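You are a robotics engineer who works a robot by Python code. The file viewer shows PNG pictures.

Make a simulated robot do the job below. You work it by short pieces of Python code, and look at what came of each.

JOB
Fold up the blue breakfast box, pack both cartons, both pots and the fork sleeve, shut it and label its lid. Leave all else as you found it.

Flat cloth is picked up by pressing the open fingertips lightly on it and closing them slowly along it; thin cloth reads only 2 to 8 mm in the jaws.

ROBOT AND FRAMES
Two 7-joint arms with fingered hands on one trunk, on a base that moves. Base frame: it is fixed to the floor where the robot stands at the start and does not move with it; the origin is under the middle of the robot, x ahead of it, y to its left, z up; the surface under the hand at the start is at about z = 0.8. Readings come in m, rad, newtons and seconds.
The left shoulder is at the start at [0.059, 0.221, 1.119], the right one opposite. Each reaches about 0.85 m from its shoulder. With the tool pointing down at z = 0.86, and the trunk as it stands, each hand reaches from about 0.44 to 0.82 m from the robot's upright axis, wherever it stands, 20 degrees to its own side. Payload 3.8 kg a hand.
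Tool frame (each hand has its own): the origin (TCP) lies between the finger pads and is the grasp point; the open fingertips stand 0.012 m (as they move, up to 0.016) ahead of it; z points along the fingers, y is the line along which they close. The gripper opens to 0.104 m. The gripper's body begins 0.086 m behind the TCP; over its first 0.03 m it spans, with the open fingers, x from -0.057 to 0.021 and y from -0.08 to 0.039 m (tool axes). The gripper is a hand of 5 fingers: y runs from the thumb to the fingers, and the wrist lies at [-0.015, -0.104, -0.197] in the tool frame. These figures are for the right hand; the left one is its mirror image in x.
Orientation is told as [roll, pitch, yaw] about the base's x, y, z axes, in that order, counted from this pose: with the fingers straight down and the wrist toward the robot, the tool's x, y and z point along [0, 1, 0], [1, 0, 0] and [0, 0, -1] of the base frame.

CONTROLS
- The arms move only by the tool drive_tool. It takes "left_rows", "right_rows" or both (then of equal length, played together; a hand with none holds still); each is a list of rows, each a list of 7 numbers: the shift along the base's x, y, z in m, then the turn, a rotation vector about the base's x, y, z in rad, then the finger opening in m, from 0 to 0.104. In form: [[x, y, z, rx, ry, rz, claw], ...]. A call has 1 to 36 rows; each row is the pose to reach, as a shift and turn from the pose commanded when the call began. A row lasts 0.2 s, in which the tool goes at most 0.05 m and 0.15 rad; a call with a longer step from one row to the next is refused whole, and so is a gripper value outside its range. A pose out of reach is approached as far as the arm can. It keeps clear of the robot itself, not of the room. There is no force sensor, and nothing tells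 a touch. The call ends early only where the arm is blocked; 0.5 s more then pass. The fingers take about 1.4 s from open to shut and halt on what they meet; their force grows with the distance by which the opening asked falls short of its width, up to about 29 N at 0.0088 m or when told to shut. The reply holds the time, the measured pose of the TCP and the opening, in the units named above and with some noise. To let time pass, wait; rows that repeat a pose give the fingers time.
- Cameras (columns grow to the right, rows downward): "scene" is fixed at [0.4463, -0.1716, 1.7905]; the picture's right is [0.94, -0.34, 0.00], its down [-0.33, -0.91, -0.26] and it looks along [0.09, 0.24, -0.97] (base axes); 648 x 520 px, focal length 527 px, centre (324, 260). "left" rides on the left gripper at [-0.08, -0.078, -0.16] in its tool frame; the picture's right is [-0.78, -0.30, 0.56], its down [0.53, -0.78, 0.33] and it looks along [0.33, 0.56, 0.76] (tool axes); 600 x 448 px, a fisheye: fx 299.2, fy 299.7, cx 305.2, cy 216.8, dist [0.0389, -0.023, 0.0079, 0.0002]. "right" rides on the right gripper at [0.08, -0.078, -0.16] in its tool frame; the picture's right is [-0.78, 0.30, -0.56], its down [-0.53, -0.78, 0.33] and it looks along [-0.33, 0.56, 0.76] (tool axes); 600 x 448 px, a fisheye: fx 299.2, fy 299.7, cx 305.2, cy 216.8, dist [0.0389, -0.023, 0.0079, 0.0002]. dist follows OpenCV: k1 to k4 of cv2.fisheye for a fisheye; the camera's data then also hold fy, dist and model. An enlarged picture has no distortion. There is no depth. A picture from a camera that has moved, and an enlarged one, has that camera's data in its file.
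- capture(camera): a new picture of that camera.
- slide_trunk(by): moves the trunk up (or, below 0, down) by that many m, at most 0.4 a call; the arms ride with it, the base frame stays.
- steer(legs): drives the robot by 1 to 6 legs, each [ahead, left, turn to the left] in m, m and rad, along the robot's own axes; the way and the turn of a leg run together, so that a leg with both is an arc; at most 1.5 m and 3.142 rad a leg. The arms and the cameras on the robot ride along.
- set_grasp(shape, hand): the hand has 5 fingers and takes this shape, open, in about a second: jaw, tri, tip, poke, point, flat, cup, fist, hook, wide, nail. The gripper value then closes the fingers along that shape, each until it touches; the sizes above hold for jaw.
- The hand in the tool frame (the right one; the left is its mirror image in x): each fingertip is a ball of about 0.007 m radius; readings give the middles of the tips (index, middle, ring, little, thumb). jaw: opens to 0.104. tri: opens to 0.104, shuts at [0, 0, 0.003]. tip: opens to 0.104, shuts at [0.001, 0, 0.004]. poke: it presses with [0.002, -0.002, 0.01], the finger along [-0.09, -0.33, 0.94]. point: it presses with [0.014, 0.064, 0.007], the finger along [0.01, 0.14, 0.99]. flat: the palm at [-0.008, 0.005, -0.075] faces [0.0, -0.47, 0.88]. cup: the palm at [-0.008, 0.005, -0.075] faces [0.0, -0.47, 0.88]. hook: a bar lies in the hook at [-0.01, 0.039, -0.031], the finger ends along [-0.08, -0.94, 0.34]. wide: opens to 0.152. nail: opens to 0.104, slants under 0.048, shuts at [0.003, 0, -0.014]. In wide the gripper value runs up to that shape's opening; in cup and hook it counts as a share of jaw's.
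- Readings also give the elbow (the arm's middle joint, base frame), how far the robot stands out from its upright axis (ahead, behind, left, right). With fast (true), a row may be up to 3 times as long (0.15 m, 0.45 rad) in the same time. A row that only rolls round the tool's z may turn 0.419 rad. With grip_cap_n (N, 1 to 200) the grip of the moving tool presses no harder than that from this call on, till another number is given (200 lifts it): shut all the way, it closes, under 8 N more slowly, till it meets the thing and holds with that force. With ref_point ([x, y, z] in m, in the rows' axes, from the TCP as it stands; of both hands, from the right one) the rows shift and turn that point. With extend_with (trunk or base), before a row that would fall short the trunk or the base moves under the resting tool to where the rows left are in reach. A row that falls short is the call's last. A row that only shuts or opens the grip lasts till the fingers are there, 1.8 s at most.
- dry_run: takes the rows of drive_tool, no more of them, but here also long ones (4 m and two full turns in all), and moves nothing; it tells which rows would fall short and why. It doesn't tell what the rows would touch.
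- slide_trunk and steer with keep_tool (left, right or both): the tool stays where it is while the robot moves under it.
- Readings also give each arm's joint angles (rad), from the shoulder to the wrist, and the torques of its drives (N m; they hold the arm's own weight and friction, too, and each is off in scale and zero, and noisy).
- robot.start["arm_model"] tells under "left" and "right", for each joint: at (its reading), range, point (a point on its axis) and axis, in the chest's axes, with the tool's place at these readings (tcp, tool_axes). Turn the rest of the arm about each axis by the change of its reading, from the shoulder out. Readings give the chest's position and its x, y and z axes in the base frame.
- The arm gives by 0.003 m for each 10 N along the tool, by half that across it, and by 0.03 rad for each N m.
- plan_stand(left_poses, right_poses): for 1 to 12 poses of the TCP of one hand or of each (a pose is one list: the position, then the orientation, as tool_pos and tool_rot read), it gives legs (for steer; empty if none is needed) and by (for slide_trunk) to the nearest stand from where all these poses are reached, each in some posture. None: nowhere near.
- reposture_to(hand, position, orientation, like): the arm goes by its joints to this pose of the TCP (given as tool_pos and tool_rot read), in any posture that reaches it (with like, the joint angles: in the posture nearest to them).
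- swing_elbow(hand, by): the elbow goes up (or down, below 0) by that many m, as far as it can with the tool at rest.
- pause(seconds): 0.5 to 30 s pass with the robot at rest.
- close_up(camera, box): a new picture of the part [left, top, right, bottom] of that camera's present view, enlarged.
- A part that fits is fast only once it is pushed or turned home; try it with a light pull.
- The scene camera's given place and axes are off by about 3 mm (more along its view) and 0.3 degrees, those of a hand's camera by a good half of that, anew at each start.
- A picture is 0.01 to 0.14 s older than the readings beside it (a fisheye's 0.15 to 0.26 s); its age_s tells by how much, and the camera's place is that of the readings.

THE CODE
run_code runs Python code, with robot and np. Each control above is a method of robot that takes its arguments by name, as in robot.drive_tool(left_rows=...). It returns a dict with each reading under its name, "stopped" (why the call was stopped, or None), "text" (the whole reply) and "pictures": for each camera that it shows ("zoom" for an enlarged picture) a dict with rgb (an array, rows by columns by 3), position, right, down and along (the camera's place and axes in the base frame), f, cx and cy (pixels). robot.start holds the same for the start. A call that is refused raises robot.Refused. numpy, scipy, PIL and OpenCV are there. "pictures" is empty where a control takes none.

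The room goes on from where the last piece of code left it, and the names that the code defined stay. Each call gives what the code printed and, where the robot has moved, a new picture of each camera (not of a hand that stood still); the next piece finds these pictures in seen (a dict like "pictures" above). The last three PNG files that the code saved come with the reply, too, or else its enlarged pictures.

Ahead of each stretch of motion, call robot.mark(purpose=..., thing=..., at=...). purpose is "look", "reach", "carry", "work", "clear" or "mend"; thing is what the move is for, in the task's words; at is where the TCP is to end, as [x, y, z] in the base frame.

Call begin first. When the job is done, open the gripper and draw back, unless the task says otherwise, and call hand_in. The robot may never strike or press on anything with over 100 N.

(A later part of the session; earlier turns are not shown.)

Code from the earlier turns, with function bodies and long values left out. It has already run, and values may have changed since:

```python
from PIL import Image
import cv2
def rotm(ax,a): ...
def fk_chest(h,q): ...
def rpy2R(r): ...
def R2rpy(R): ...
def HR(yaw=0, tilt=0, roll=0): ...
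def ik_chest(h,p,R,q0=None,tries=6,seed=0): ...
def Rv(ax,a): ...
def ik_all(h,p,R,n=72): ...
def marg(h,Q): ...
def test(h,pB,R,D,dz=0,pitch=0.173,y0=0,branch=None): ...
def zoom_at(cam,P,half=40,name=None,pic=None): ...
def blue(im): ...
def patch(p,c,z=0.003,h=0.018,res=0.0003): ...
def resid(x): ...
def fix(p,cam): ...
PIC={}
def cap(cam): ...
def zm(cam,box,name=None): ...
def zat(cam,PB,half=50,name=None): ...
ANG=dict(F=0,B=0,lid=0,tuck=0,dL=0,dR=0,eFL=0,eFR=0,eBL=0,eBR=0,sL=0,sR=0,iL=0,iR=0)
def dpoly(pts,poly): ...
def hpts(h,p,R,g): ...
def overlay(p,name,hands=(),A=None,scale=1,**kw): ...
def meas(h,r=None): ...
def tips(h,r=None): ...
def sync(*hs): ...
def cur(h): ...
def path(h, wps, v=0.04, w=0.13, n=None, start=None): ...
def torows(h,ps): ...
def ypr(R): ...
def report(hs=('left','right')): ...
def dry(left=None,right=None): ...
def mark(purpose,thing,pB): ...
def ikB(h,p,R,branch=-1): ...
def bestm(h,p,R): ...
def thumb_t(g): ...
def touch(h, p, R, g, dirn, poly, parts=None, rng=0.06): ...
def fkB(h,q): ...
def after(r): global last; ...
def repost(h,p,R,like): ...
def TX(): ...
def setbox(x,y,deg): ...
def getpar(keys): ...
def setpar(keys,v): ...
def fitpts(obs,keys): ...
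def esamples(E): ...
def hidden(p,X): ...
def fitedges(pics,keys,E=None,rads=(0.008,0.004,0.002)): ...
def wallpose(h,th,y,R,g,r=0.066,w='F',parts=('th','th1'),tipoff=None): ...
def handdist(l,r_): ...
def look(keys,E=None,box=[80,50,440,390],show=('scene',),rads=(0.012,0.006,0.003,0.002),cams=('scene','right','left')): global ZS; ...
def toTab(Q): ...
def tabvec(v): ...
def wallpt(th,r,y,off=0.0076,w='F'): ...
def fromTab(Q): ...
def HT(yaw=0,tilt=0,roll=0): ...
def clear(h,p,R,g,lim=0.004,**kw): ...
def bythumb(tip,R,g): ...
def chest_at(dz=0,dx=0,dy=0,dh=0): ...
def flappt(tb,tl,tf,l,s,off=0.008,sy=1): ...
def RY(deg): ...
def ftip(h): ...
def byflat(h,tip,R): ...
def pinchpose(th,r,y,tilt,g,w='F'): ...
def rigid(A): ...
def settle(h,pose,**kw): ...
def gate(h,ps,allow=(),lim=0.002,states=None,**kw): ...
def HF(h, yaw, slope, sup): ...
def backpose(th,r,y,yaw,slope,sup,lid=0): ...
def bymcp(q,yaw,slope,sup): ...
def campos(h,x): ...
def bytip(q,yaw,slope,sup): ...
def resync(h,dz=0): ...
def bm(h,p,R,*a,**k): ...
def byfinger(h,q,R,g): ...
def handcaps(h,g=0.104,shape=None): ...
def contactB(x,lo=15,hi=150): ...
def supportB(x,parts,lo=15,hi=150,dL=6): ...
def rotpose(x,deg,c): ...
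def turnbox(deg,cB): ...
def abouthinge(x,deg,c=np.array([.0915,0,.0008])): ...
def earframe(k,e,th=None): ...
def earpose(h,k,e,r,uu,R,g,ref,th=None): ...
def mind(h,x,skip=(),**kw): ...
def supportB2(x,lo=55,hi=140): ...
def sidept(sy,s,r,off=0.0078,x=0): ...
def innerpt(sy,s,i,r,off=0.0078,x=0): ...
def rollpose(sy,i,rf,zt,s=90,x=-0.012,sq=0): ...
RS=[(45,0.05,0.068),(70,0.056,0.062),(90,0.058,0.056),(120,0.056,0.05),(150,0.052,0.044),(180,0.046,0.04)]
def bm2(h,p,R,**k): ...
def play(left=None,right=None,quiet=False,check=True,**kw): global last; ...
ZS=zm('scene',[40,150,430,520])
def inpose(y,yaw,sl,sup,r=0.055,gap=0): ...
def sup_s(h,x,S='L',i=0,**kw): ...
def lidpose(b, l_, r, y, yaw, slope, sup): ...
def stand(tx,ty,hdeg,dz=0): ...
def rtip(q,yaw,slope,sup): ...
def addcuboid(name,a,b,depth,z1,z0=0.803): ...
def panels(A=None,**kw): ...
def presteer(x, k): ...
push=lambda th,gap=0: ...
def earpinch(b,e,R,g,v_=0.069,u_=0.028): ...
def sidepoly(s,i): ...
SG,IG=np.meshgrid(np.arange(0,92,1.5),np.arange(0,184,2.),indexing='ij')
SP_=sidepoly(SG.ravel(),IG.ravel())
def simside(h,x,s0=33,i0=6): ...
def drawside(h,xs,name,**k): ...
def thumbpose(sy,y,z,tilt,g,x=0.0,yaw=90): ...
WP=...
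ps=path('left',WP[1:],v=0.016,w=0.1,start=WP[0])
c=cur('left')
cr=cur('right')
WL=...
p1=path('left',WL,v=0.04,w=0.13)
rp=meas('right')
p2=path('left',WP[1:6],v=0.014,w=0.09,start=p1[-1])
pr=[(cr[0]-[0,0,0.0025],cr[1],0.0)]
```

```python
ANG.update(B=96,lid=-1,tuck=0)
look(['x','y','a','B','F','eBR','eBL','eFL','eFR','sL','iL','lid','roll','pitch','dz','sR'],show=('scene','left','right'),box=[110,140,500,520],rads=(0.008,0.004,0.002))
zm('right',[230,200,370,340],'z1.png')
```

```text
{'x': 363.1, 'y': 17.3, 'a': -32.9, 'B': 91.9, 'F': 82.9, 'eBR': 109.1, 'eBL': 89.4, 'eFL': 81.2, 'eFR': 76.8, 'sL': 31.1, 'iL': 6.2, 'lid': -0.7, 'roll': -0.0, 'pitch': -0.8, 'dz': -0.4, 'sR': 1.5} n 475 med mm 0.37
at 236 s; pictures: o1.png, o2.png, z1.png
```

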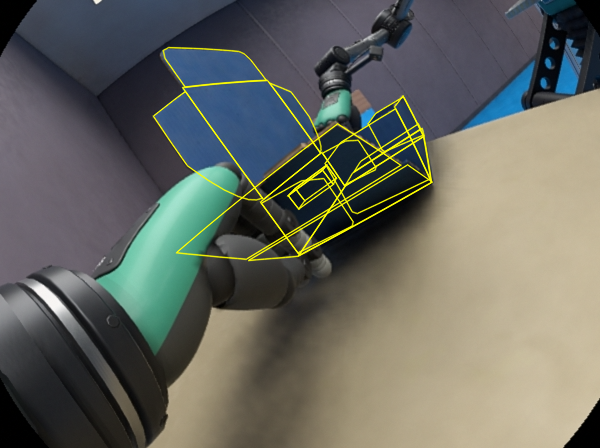

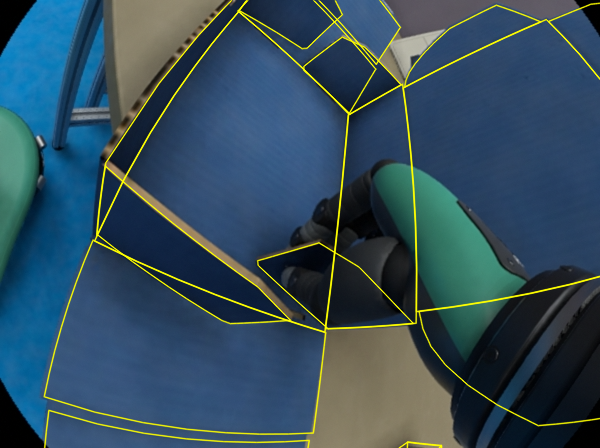

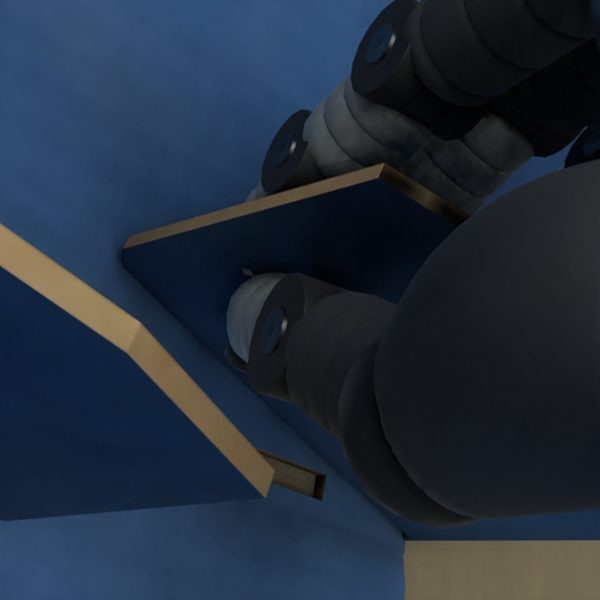

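```python
ANG.update(roll=0,pitch=0,dz=0,sR=0,B=92.5)
cr=cur('right'); pr=[(cr[0]-[0,0,0.0025],cr[1],0.0)]
WP=[thumbpose(1,0.245,0.022,45,0.0,-0.008,80),thumbpose(1,0.205,0.04,50,0.0,0.002,84),thumbpose(1,0.172,0.058,56,0.012,0.005,86),thumbpose(1,0.151,0.064,58,0.034,0.007,88),thumbpose(1,0.1405,0.066,55,0.054,0.008,88)]
p2=path('left',WP,v=0.013,w=0.08)
print([mind('left',x,skip=('sL','iL','eFL','eBL')) for x in p2])
mark('work','left side wall of the box',p2[-1][0])
if play(left=p2,right=pr):
    ANG.update(sL=89,iL=50,eFL=90,eBL=90)
    look(['x','y','a','B','F','eBL','eFL','sL','iL','roll','pitch','dz'],show=('scene','left','right'),box=[110,140,500,520],rads=(0.01,0.006,0.003,0.002)); print(tips('left').round(3))
```

```text
[(0.021, 'table/th'), (0.021, 'table/th'), (0.021, 'table/th'), (0.022, 'table/th'), (0.027, 'table/th1'), (0.033, 'table/th1'), (0.036, 'table/wrist'), (0.036, 'table/wrist'), (0.03, 'dL/lit1'), (0.026, 'dL/lit1'), (0.024, 'dL/lit1'), (0.023, 'dL/lit1'), (0.021, 'dL/lit1'), (0.019, 'dL/lit1'), (0.019, 'dL/lit1')]
t 239.9 rows 15
left p [0.0043 0.1328 0.1017] err [-4.3  9.9  5.3] ypr [-87.8  56.    0.3] g 0.0542 q [0.653, 0.826, -0.478, 1.22, 2.545, -1.545, -1.651] tq [9.74, -1.8, 1.57, 7.48, 0.15, 1.11, -0.22]
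right p [ 0.0281 -0.1098  0.0367] err [ 5.9 -2.1 12.5] ypr [ 79.4   3.4 -12.8] g 0.0 q [1.312, 0.798, -1.428, 1.89, 1.246, -0.782, -0.316] tq [1.35, -4.97, -2.98, 4.41, 1.88, -0.49, 0.33]
{'x': 358.6, 'y': 12.4, 'a': -32.5, 'B': 96.1, 'F': 74.4, 'eBL': 57.7, 'eFL': 65.5, 'sL': 103.0, 'iL': 15.3, 'roll': -1.2, 'pitch': 3.4, 'dz': -2.0} n 206 med mm 0.84
[[0.002 0.117 0.13 ]
 [0.017 0.115 0.136]
 [0.035 0.121 0.13 ]
 [0.049 0.132 0.136]
 [0.005 0.156 0.071]]
at 241 s; pictures: scene, right, left, o0.png, o1.png, o2.png
```

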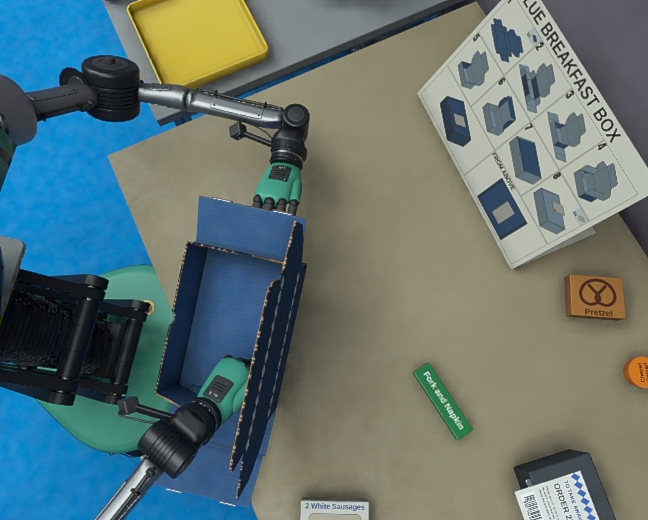

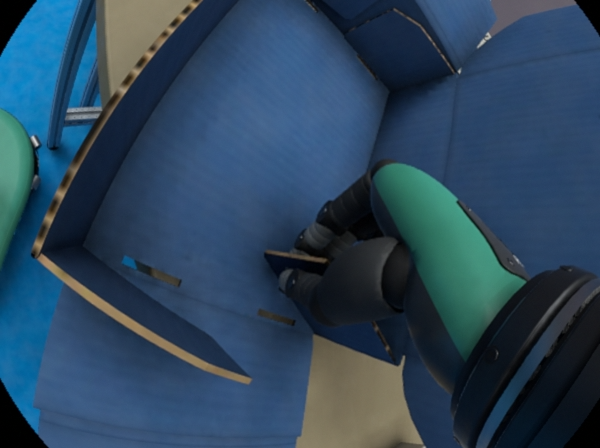

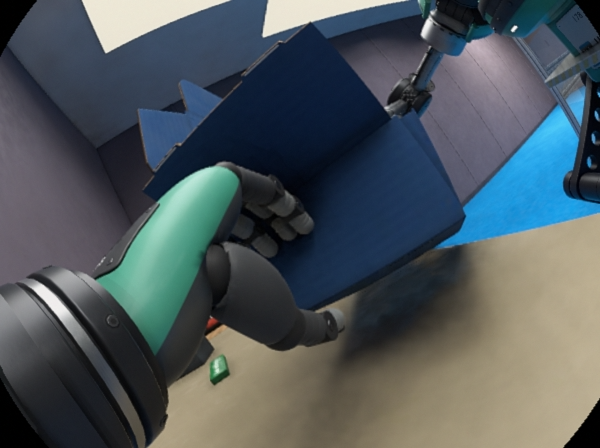

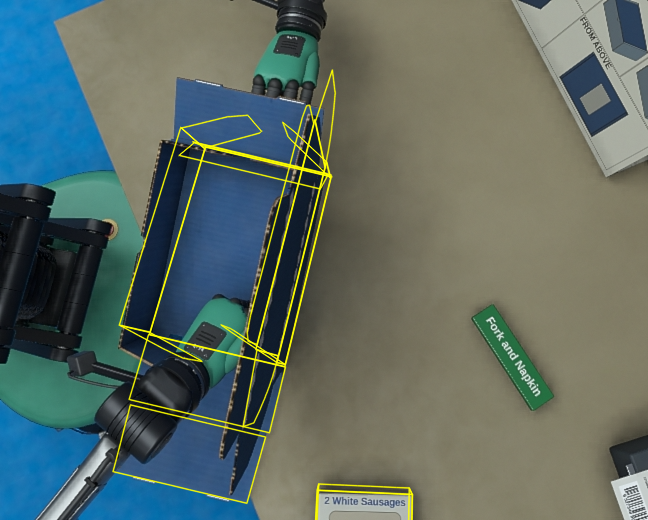

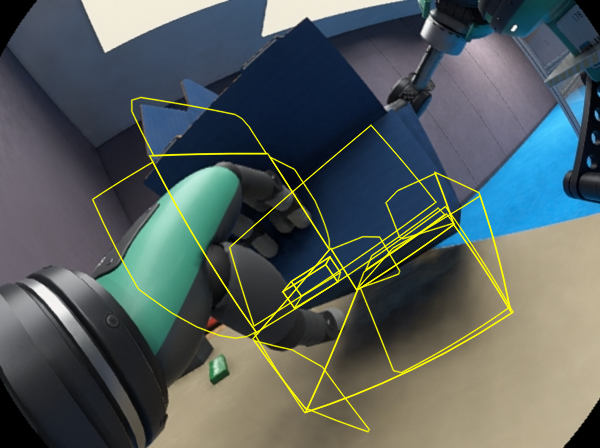

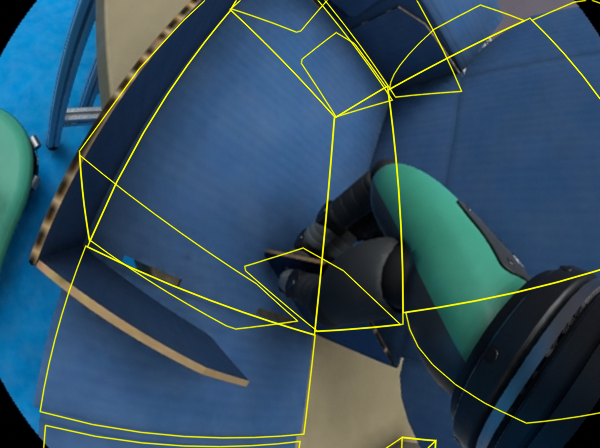

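```python
setbox(0.3631,0.0173,-32.9); ANG.update(roll=12,pitch=0,dz=0,B=93,F=83,eBL=90,eFL=90,sL=91,iL=0)
fitedges([ZS,PIC['right'],PIC['left']],['x','y','a','roll','pitch','dz','sL','iL','sR','B','F'],None,(0.012,0.006,0.003)); overlay(PIC['left'],'z1.png'); print(tips('left').round(3))
setbox(0.3631,0.0173,-32.9)
back=p2[7:-1][::-1]; print([x[0].round(3) for x in back])
mark('mend','left side wall of the box',back[-1][0])
play(left=back)
ANG.update(roll=0,pitch=0,dz=0,sR=0,B=92.5,F=83,sL=62,iL=14,eBL=89,eFL=83)
look(['x','y','a','B','F','eBL','eFL','eBR','sL','iL','roll','pitch','dz'],show=('scene','left'),box=[110,140,500,520],rads=(0.012,0.006,0.003,0.002)); print(tips('left').round(3)); report()
```

```text
{'x': 356.2, 'y': 9.6, 'a': -32.1, 'roll': 14.3, 'pitch': -1.9, 'dz': -1.4, 'sL': 91.6, 'iL': -1.9, 'sR': 13.0, 'B': 90.4, 'F': 80.6} n 291 med mm 0.61
[[0.004 0.12  0.13 ]
 [0.018 0.118 0.136]
 [0.037 0.125 0.13 ]
 [0.05  0.136 0.136]
 [0.007 0.159 0.071]]
[array([0.008, 0.128, 0.093]), array([0.007, 0.139, 0.088]), array([0.007, 0.15 , 0.082]), array([0.006, 0.16 , 0.075]), array([0.005, 0.17 , 0.069]), array([0.004, 0.181, 0.062]), array([0.004, 0.191, 0.055])]
t 243.3 rows 7
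left p [0.0041 0.1907 0.0538] err [ 0.5  0.1 -1.3] ypr [-84.7  52.   -0.1] g 0.003 q [0.67, 0.827, -0.468, 1.005, 2.473, -1.667, -1.756] tq [12.56, 7.78, 5.96, 3.54, 1.24, -0.2, -0.05]
{'x': 355.7, 'y': 11.0, 'a': -32.2, 'B': 90.4, 'F': 81.5, 'eBL': 87.3, 'eFL': 83.8, 'eBR': 115.6, 'sL': 65.2, 'iL': -11.2, 'roll': -0.2, 'pitch': -1.4, 'dz': 0.4} n 446 med mm 0.5
[[0.004 0.191 0.058]
 [0.021 0.191 0.058]
 [0.036 0.197 0.062]
 [0.052 0.205 0.07 ]
 [0.01  0.202 0.044]]
left p [0.0091 0.1999 0.0538] err [ 0.5  0.1 -1.3] ypr [-85.4  52.   -0.1] g 0.003 q [0.67, 0.827, -0.468, 1.005, 2.473, -1.667, -1.756] tq [12.56, 7.78, 5.96, 3.54, 1.24, -0.2, -0.05]
right p [ 0.027  -0.0997  0.0281] err [ 3.1 -1.1  3.9] ypr [ 79.3   3.1 -12.2] g 0.0001 q [1.304, 0.787, -1.438, 1.885, 1.237, -0.778, -0.316] tq [8.99, 0.53, 4.11, 2.16, 0.5, -0.1, 0.27]
at 243 s; pictures: scene, right, left, z1.png, o0.png, o1.png
```

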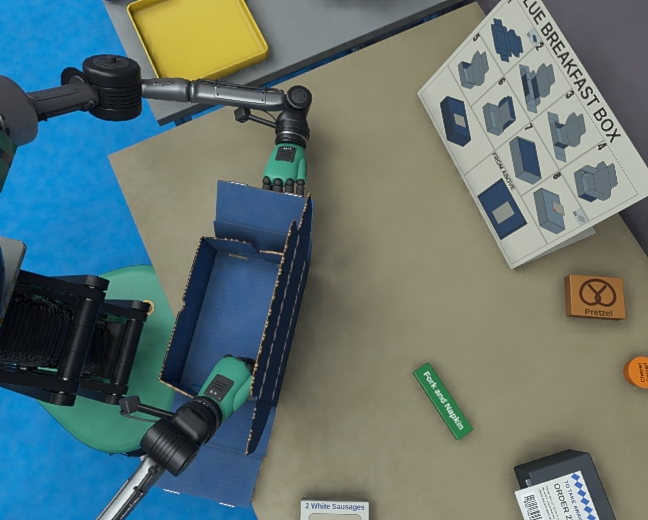

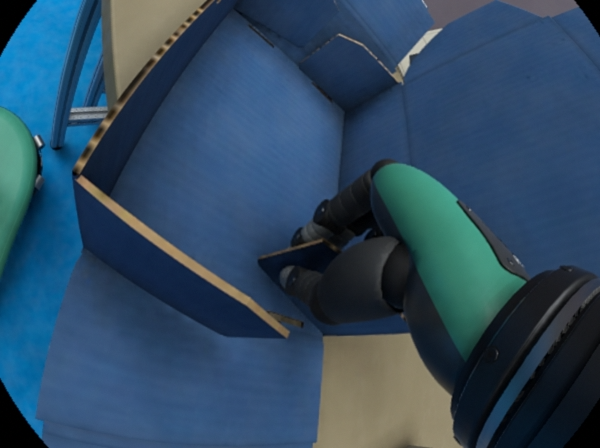

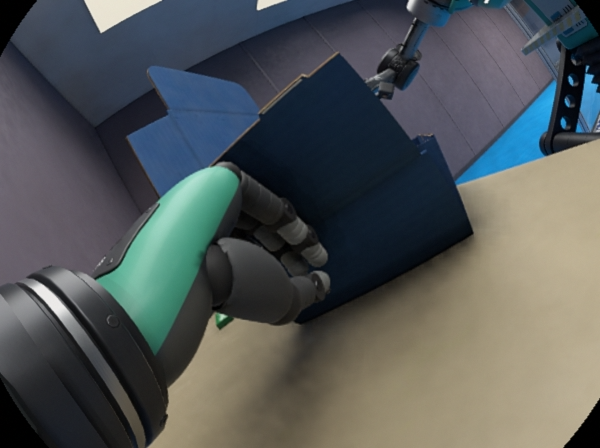

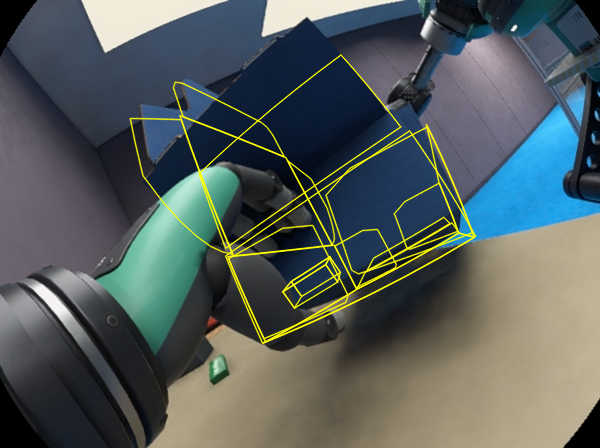

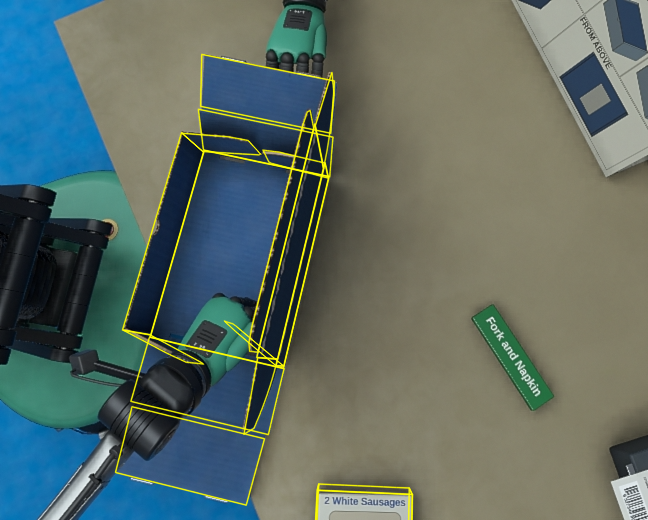

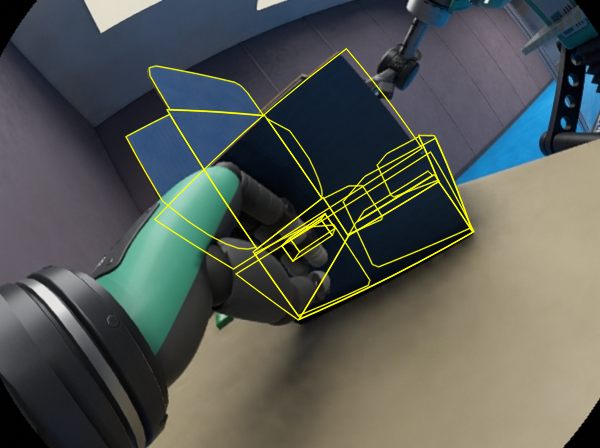

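```python
ANG.update(sL=55,iL=10,roll=0,pitch=0,dz=0,B=92)
fitedges([ZS,PIC['right'],PIC['left']],['x','y','a','sL','iL','B','F','pitch','dz'],None,(0.008,0.004,0.002)); overlay(PIC['left'],'z2.png'); ANG.update(pitch=0,dz=0)
c=cur('left'); print(c[0]+c[1]@thumb_t(c[2]))
WA=[thumbpose(1,0.228,0.052,56,0.02,0.008,86),thumbpose(1,0.232,0.068,58,0.04,0.008,87),thumbpose(1,0.19,0.070,58,0.042,0.008,88),thumbpose(1,0.1415,0.068,58,0.044,0.008,88)]
RS2=[(75,0.033,0.066),(92,0.036,0.064),(120,0.04,0.058),(150,0.042,0.05),(180,0.042,0.044)]
WB=[rollpose(1,*s,x=0.008) for s in RS2]
pa=path('left',WA,v=0.012,w=0.08)
for j,x in enumerate(pa): print(j,simside('left',x),(x[0]+x[1]@[0,.007+x[2]/2,.004]).round(3),bm2('left',*x[:2]),mind('left',x,skip=('sL','iL','eFL','eBL')))
for x in WB: print(x[0].round(3),ypr(x[1]),round(x[2],3))
drawside('left',pa,'z1.png')
```

```text
{'x': 355.7, 'y': 11.1, 'a': -32.3, 'sL': 65.2, 'iL': -11.9, 'B': 90.3, 'F': 81.6, 'pitch': -1.4, 'dz': -0.0} n 424 med mm 0.51
[0.00810415 0.20349577 0.04545239]
0 (np.float64(52.5), np.float64(18.0), [('idx1', 'i'), ('mid', 'i'), ('mid1', 'i'), ('ring1', 'i')]) [0.009 0.197 0.064] 0.33 (0.034, 'table/wrist')
1 (np.float64(49.5), np.float64(18.0), [('mid1', 'i')]) [0.009 0.206 0.074] 0.28 (0.033, 'table/wrist')
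2 (np.float64(51.0), np.float64(16.0), [('idx', 'i'), ('mid', 'i'), ('mid1', 'i'), ('ring1', 'i')]) [0.009 0.207 0.087] 0.26 (0.036, 'table/wrist')
3 (np.float64(54.0), np.float64(18.0), [('idx', 'i'), ('mid', 'i')]) [0.01  0.204 0.105] 0.24 (0.044, 'dL/lit1')
4 (np.float64(55.5), np.float64(20.0), [('idx', 'i'), ('mid', 'i')]) [0.01  0.201 0.115] 0.23 (0.044, 'dL/lit')
5 (np.float64(58.5), np.float64(24.0), [('idx', 'i'), ('mid', 'i')]) [0.009 0.193 0.116] 0.24 (0.038, 'dL/lit1')
6 (np.float64(64.5), np.float64(26.0), [('idx', 'i'), ('mid', 'i')]) [0.009 0.178 0.117] 0.27 (0.03, 'dL/lit1')
7 (np.float64(72.0), np.float64(26.0), [('idx', 'i'), ('mid', 'i')]) [0.009 0.163 0.118] 0.3 (0.027, 'dL/lit1')
8 (np.float64(78.0), np.float64(26.0), [('idx', 'i'), ('mid', 'i')]) [0.009 0.151 0.118] 0.33 (0.027, 'dL/lit1')
9 (np.float64(84.0), np.float64(26.0), [('idx', 'i'), ('mid', 'i')]) [0.009 0.139 0.118] 0.36 (0.026, 'dL/lit1')
10 (np.float64(87.0), np.float64(36.0), [('idx', 'i'), ('mid', 'i')]) [0.009 0.127 0.118] 0.38 (0.026, 'dL/lit1')
11 (np.float64(88.5), np.float64(48.0), [('idx', 'i'), ('mid', 'i')]) [0.009 0.115 0.118] 0.41 (0.025, 'dL/lit1')
12 (np.float64(90.0), np.float64(50.0), [('idx', 'i'), ('mid', 'i'), ('th', 's')]) [0.009 0.109 0.118] 0.42 (0.025, 'dL/lit1')
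[0.008 0.122 0.089] [-90.   42.9   0. ] 0.041
[0.008 0.118 0.083] [-90.  32.  -0.] 0.042
[0.008 0.116 0.07 ] [-90.   16.5   0. ] 0.039
[0.008 0.12  0.056] [-90.    3.6   0. ] 0.026
[0.008 0.129 0.047] [-90.   -6.6   0. ] 0.007
at 243 s; pictures: z2.png, z1.png
```

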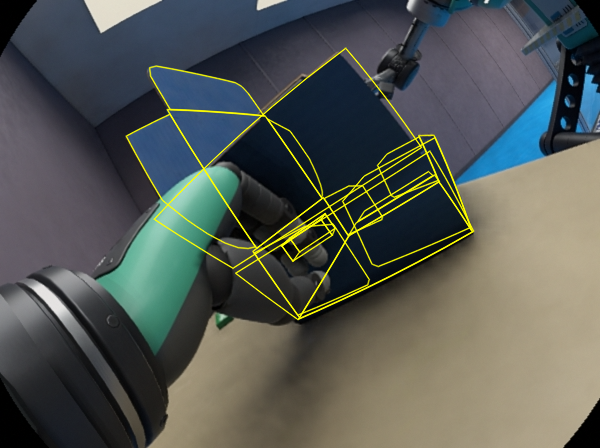

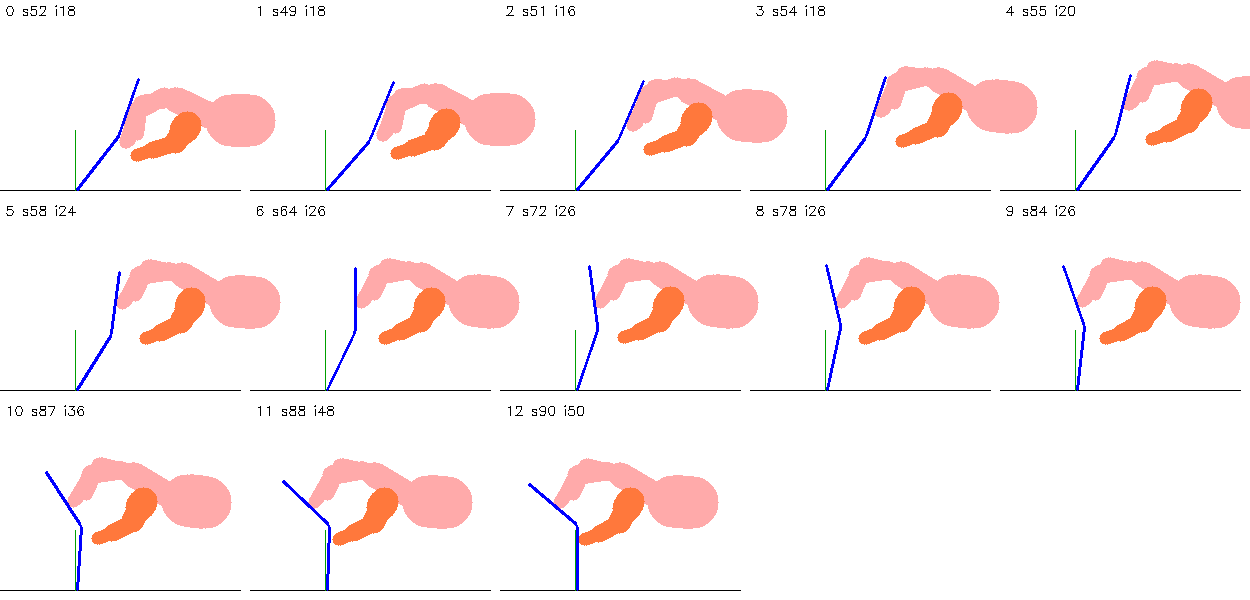

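```python
cr=cur('right'); pr=[(cr[0]-[0,0,0.0015],cr[1],0.0)]
WA1=WA[:2]+[thumbpose(1,0.205,0.070,58,0.042,0.008,88),thumbpose(1,0.172,0.0695,58,0.043,0.008,88)]
mark('work','left side wall of the box',WB[-1][0])
if play(left=path('left',WA1,v=0.012,w=0.08),right=pr):
    ANG.update(sL=83,iL=26,eFL=88,eBL=90)
    look(['x','y','a','sL','iL','roll'],show=('scene','left','right'),box=[110,140,500,520],rads=(0.008,0.004,0.002)); print(tips('left').round(3))
```

```text
t 246.0 rows 11
left p [0.0081 0.1609 0.0968] err [-0.3  2.   0.7] ypr [-87.7  58.3   0.1] g 0.0418 q [0.641, 0.801, -0.429, 1.136, 2.55, -1.623, -1.672] tq [11.72, 5.62, 5.3, 5.32, 1.26, -0.17, -0.11]
right p [ 0.0288 -0.0997  0.0319] err [ 4.6 -0.9  9.2] ypr [ 79.3   3.4 -12.5] g 0.0 q [1.306, 0.792, -1.431, 1.887, 1.243, -0.777, -0.318] tq [4.79, -0.83, -0.13, 2.14, 0.84, -0.65, 0.25]
{'x': 351.8, 'y': 11.4, 'a': -31.4, 'sL': 87.3, 'iL': 13.3, 'roll': 3.1} n 226 med mm 0.66
[[0.009 0.144 0.118]
 [0.026 0.145 0.118]
 [0.043 0.149 0.121]
 [0.058 0.158 0.129]
 [0.015 0.175 0.071]]
at 246 s; pictures: scene, right, left, o0.png, o1.png, o2.png
```

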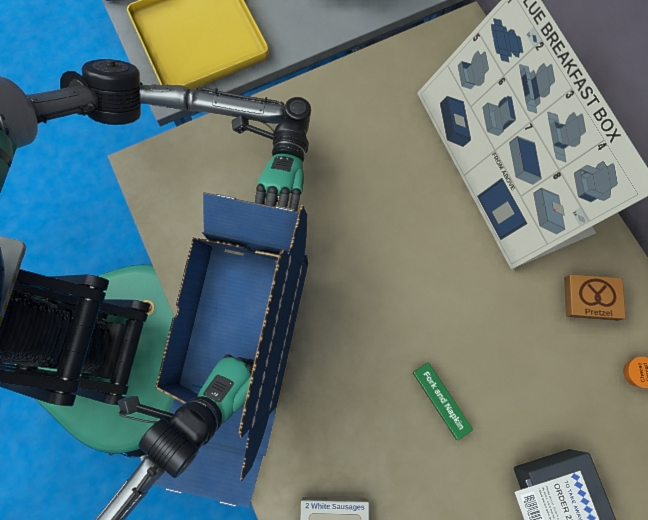

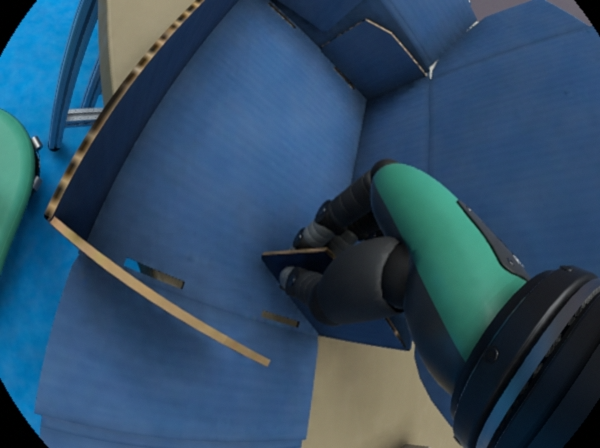

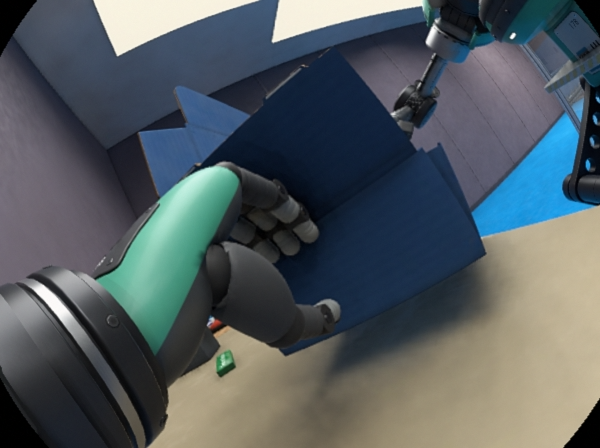

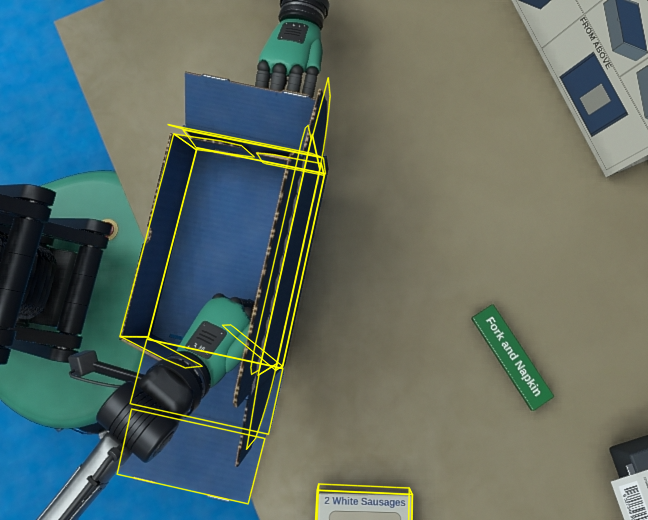

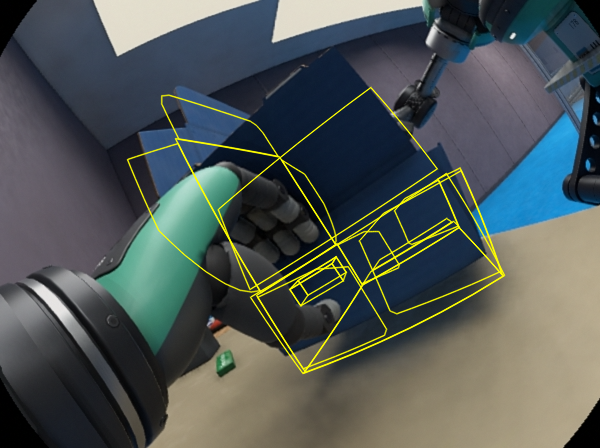

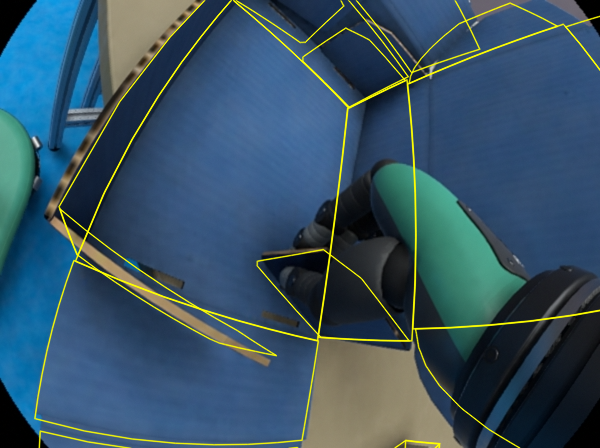

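```python
setbox(0.3557,0.0111,-32.3); ANG.update(roll=8,pitch=-1.2,dz=0,sL=75,iL=0,B=91,F=82,sR=7,lid=0)
Z1=zm('left',[240,20,520,300],'z1.png'); Z2=zm('right',[250,0,450,200],'z2.png')
L=PIC['left']; S_=PIC['scene']
fitpts([(L,332,47,('iL',1)),(L,410,152,('iL',0)),(L,485,254,('base',3)),(L,284,355,('base',2)),(S_,204,193,('iL',1)),(S_,248,506,('iR',2)),(S_,157,388,('F',1))],['x','y','a','roll','pitch','sL','iL','sR'])
fitedges([ZS,PIC['right'],PIC['left']],['x','y','a','roll','pitch','sL','iL','sR','B','F','eBL','eFL'],None,(0.005,0.003,0.002)); overlay(PIC['left'],'z3.png',hands=('left',))
f_,Rr=rigid(ANG); piv=np.array([0.0915,-0.133,0]); print(((tips('left')-piv)@Rr+piv).round(3)); print(clear('left',*meas('left'),lim=0.006))
```

```text
{'x': np.float64(356.3), 'y': np.float64(10.6), 'a': np.float64(-32.6), 'roll': np.float64(7.8), 'pitch': np.float64(-0.1), 'sL': np.float64(81.1), 'iL': np.float64(-26.6), 'sR': np.float64(2.0)} res mm [1.5 3.  2.8 1.1 0.8 1.3 1.6]
{'x': 357.2, 'y': 13.4, 'a': -31.9, 'roll': 9.0, 'pitch': -0.0, 'sL': 84.9, 'iL': -36.6, 'sR': 11.8, 'B': 91.6, 'F': 82.5, 'eBL': 89.3, 'eFL': 89.7} n 364 med mm 0.54
[[0.004 0.155 0.074]
 [0.021 0.156 0.074]
 [0.038 0.16  0.077]
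 [0.053 0.17  0.083]
 [0.009 0.178 0.022]]
[]
at 246 s; pictures: z1.png, z2.png, z3.png
```

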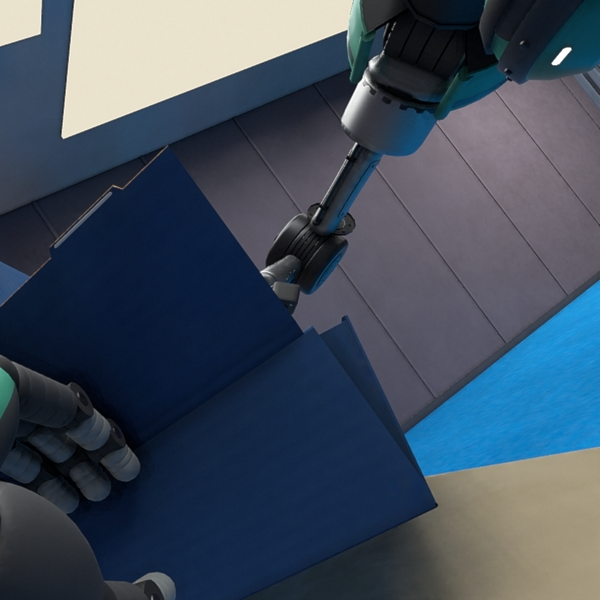

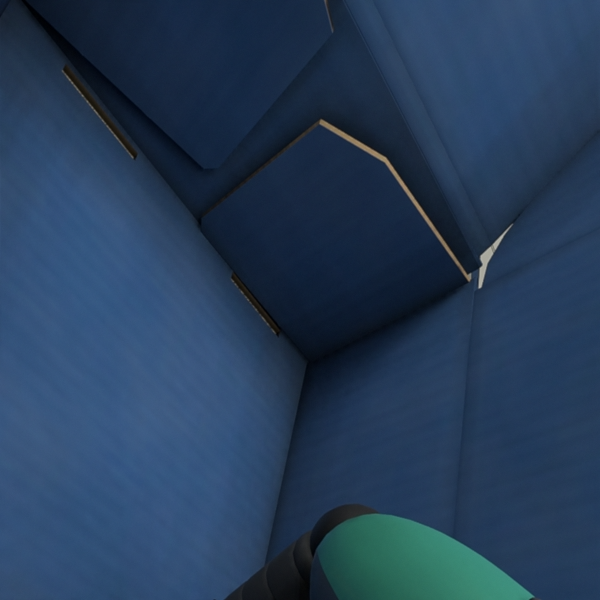

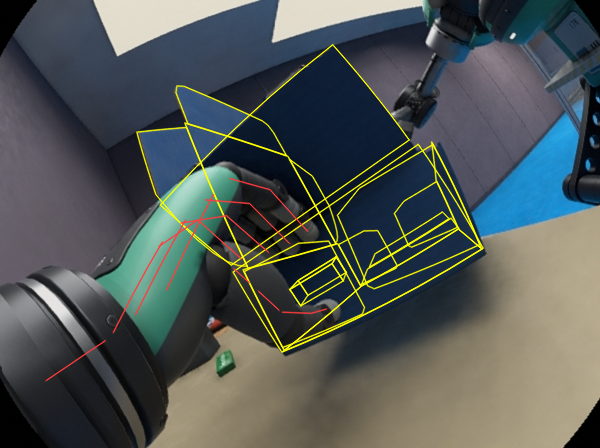

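```python
setbox(0.3557,0.0111,-32.3); ANG.update(roll=0,pitch=0,dz=0,sR=0,B=91.5,F=82,sL=52,iL=5,eBL=88,eFL=84)
back=path('left',[thumbpose(1,0.205,0.069,58,0.042,0.008,88),thumbpose(1,0.245,0.06,57,0.04,0.008,86)],v=0.013)
cr=cur('right'); pr=[cr]*3+[(cr[0]+[0,0,0.002],cr[1],0.0)]
mark('mend','left side wall of the box',back[-1][0])
play(left=back,right=pr)
look(['x','y','a','B','F','eBR','sL','iL','lid','dL'],show=('scene','left'),box=[110,140,500,520],rads=(0.012,0.006,0.003,0.002))
cr=cur('right'); m=meas('right'); print(cr[0],ypr(cr[1]))
for ro in (-12,-6,0,4,8):
    R=HR(80,3,ro); x=(m[0]+m[1]@[0,0,0.003]-R@[0,0,0.003],R,0.0)
    print(ro,[clear('right',*x,lim=0.004,lid=l) for l in (0,-6,-12)])
```

```text
t 248.0 rows 7
left p [0.0092 0.2326 0.085 ] err [ 0.3  0.3 -0.1] ypr [-85.7  57.3  -0.2] g 0.0402 q [0.752, 0.815, -0.449, 0.859, 2.529, -1.808, -1.735] tq [12.42, 8.35, 5.46, 3.67, 1.15, -0.19, -0.08]
right p [ 0.0274 -0.0974  0.0277] err [3.2 1.3 3. ] ypr [ 79.5   3.1 -12.3] g 0.0 q [1.304, 0.784, -1.438, 1.881, 1.241, -0.778, -0.323] tq [10.26, 1.28, 5.2, 1.11, 0.15, -0.09, 0.26]
{'x': 354.4, 'y': 12.2, 'a': -31.9, 'B': 92.2, 'F': 83.3, 'eBR': 115.4, 'sL': 66.7, 'iL': -15.0, 'lid': -1.0, 'dL': 2.0} n 437 med mm 0.64
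[ 0.02512675 -0.09911127  0.02466355] [ 79.1   3.  -12. ]
-12 [['eBR/th -8'], ['eBR/th -8'], ['eBR/th -8']]
-6 [['B/lit1 2', 'eBR/th -8', 'lid/lit1 3'], ['B/lit1 2', 'eBR/th -8', 'lid/lit1 3'], ['B/lit1 2', 'eBR/th -8', 'lid/lit1 3']]
0 [['B/lit1 -2', 'eBR/th -8', 'lid/lit1 -4', 'dR/wrist 2'], ['B/lit1 -2', 'eBR/th -8', 'lid/lit1 -3'], ['B/lit1 -2', 'eBR/th -8', 'lid/lit1 -2']]
4 [['B/lit1 -7', 'eBR/th -9', 'lid/lit1 -9', 'dR/wrist -10'], ['B/lit1 -7', 'eBR/th -9', 'lid/lit1 -7', 'dR/palm 2'], ['B/lit1 -7', 'eBR/th -9', 'lid/lit1 -6']]
8 [['B/lit1 -10', 'eBR/th -9', 'lid/palm -11', 'dR/wrist -21'], ['B/lit1 -10', 'eBR/th -9', 'lid/lit1 -10', 'dR/wrist -9'], ['B/lit1 -10', 'eBR/th -9', 'lid/lit1 -11', 'dR/palm -2']]
at 248 s; pictures: scene, right, left, o0.png, o1.png
```

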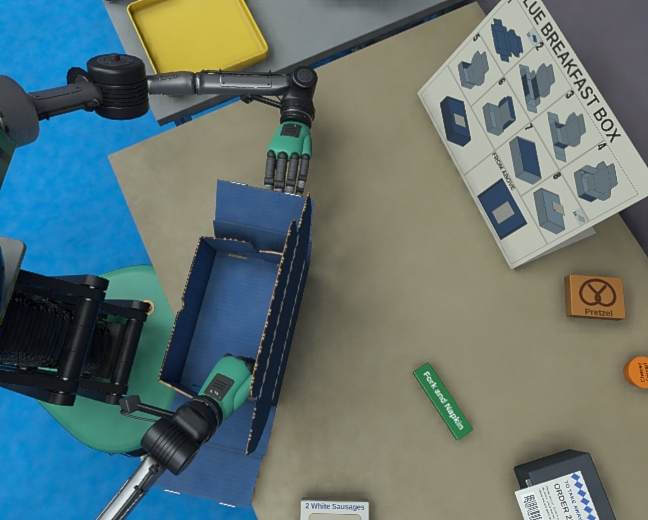

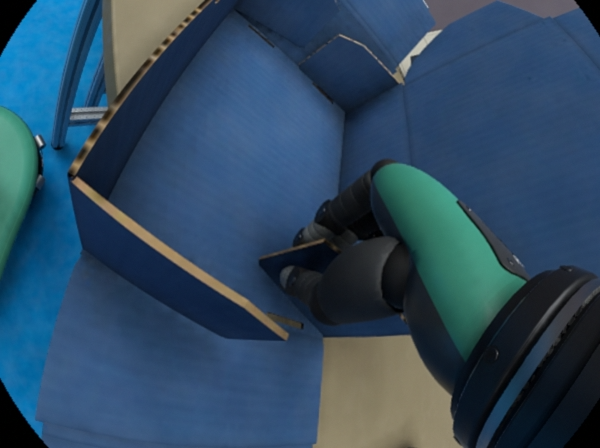

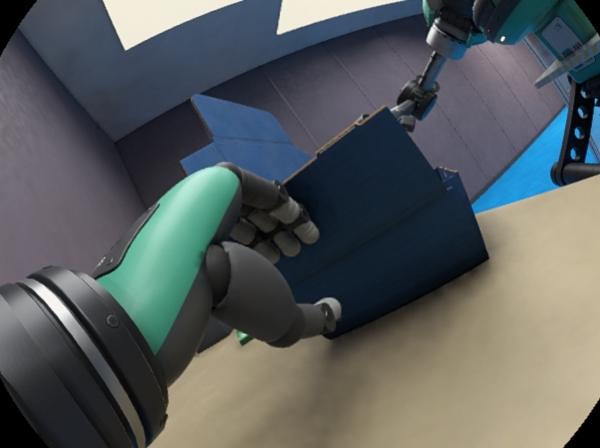

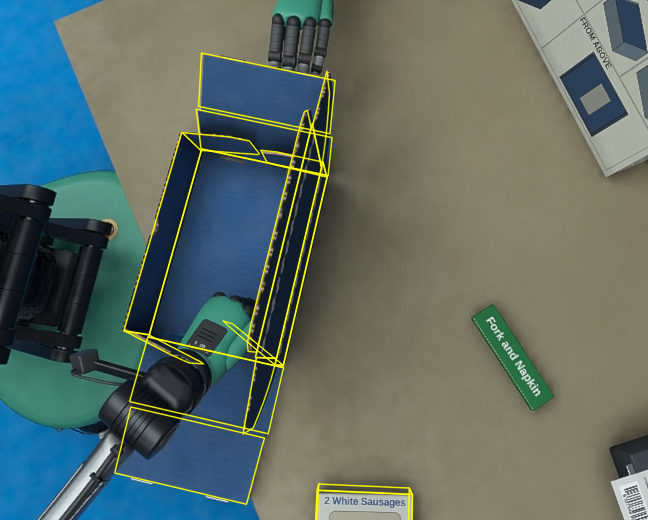

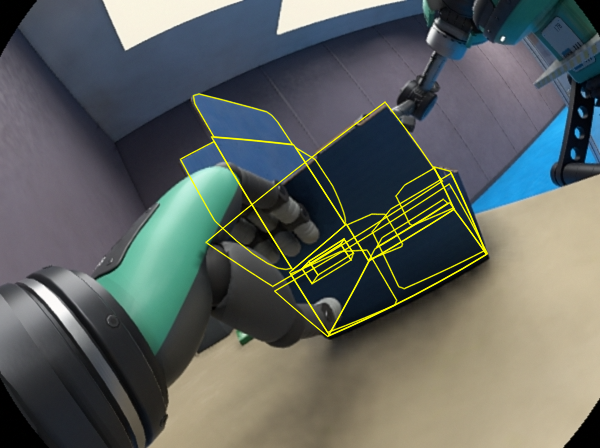

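```python
zm('scene',[255,180,345,275],'z1.png'); zm('right',[290,0,450,130],'z2.png'); zm('left',[170,120,350,300],'z3.png')
```

```text
at 248 s; pictures: z1.png, z2.png, z3.png
```

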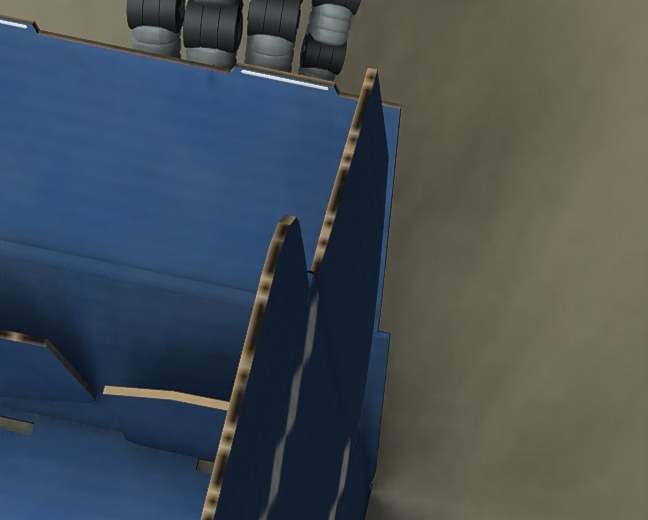

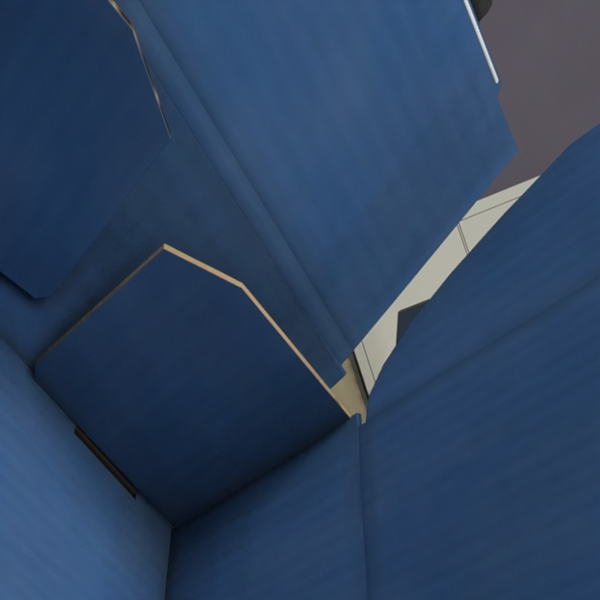

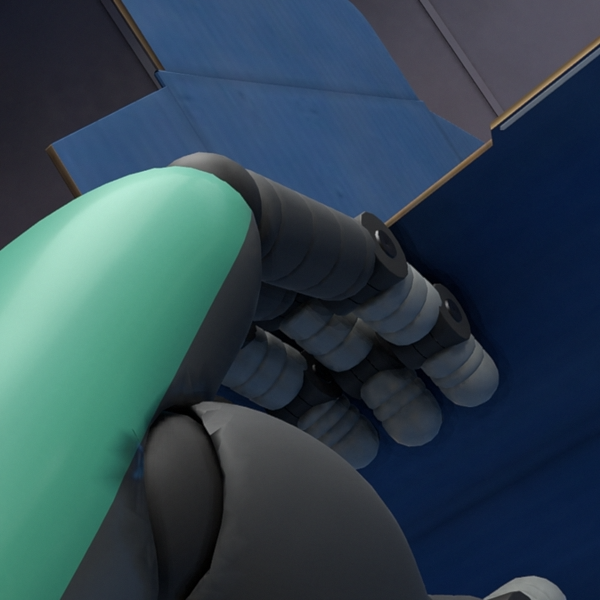

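```python
def lidfront(l_,r,y,R,g=0.0,gap=0,b=None):
    b=b or ANG['B']; t=np.radians(b+l_); n=np.array([-np.sin(t),0,np.cos(t)]); u=np.array([np.cos(t),0,np.sin(t)]); q=wallpt(b,.082,y,0,'B')+u*r
    return (touch('left',q-R@[0.008,0.007+g/2,0.004],R,g,n,panels(B=b,lid=l_)['lid'],rng=0.1)+n*gap,R,g)
LB=[lidfront(0,0.15,0.06,HR(-40,58),0.04,gap=0.012),lidfront(-18,0.15,0.06,HR(-38,52),0.04),lidfront(-35,0.15,0.06,HR(-36,45),0.04)]
W=[thumbpose(1,0.275,0.10,57,0.04,0.0,82),thumbpose(1,0.25,0.165,57,0.04,-0.005,68)]+LB
p1=path('left',W[:3],v=0.035)+path('left',LB[1:],v=0.016,start=LB[0]); rp=meas('right')
W2=[LB[1]+(0.014,),lidfront(-4,0.15,0.065,HR(-42,57),0.04)+(0.016,),thumbpose(1,0.25,0.165,57,0.04,0.0,68),thumbpose(1,0.275,0.105,57,0.04,0.005,84),thumbpose(1,0.25,0.07,58,0.042,0.008,87)]
p2=path('left',W2,v=0.035,start=LB[-1])
print([(mind('left',x,skip=('lid',)),float(handdist(x,rp)[0])) for x in p1]); print(clear('left',*LB[-1],lim=0.02,lid=-35)); print([mind('left',x,lid=-12) for x in p2]); dry(left=p1+p2)
```

```text
[((0.014, 'iL/mid'), 0.28), ((0.016, 'iL/idx'), 0.298), ((0.029, 'iL/idx'), 0.298), ((0.029, 'iL/th'), 0.292), ((0.02, 'iL/th'), 0.278), ((0.024, 'iL/th'), 0.258), ((0.029, 'dL/lit'), 0.234), ((0.024, 'dL/lit'), 0.204), ((0.019, 'dL/lit'), 0.168), ((0.019, 'tuck/lit'), 0.147), ((0.011, 'tuck/lit'), 0.148), ((-0.004, 'tuck/lit'), 0.15), ((-0.01, 'tuck/lit1'), 0.153), ((-0.009, 'tuck/ring1'), 0.155), ((-0.01, 'tuck/ring1'), 0.158), ((-0.016, 'tuck/palm'), 0.161), ((-0.016, 'tuck/palm'), 0.164), ((-0.016, 'tuck/palm'), 0.165)]
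['lid/ring -0', 'tuck/lit 10']
[(-0.009, 'tuck/mid1'), (-0.01, 'tuck/mid1'), (-0.01, 'tuck/ring1'), (-0.008, 'lid/ring'), (0.005, 'lid/ring'), (0.02, 'lid/ring'), (0.031, 'lid/lit'), (0.041, 'dL/lit'), (0.038, 'iL/th1'), (0.019, 'iL/th'), (0.026, 'iL/th'), (0.036, 'iL/th'), (0.019, 'iL/idx'), (0.011, 'iL/idx'), (0.005, 'iL/mid')]
33 every row is in reach
left fingertips at the last pose, as now bent (base frame): [[0.473, 0.195, 0.921], [0.488, 0.188, 0.92], [0.504, 0.182, 0.923], [0.522, 0.183, 0.932], [0.493, 0.219, 0.874]]
at 248 s; pictures: scene
```

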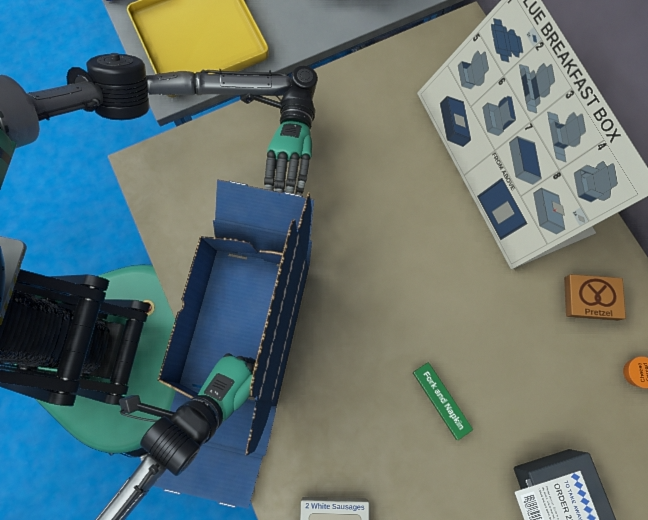

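```python
mark('mend','lid of the box leaned back',LB[-1][0])
if play(left=p1+p2):
    ANG.update(lid=-12)
    look(['x','y','a','B','F','eBR','sL','iL','lid','dL','tuck'],show=('scene','left'),box=[110,140,500,520],rads=(0.016,0.008,0.003,0.002))
```

```text
t 255.3 rows 33
left p [0.0076 0.2372 0.0959] err [-1.1  0.  -0.3] ypr [-87.4  58.    0.4] g 0.0413 q [0.695, 0.717, -0.152, 0.881, 2.327, -1.895, -1.628] tq [12.52, 9.08, 4.49, 5.03, 1.15, 0.11, 0.0]
{'x': 363.6, 'y': 20.7, 'a': -34.4, 'B': 99.3, 'F': 85.4, 'eBR': 95.9, 'sL': 91.5, 'iL': -60.7, 'lid': -18.9, 'dL': 5.0, 'tuck': -6.6} n 173 med mm 0.94
at 255 s; pictures: scene, left, o0.png, o1.png
```

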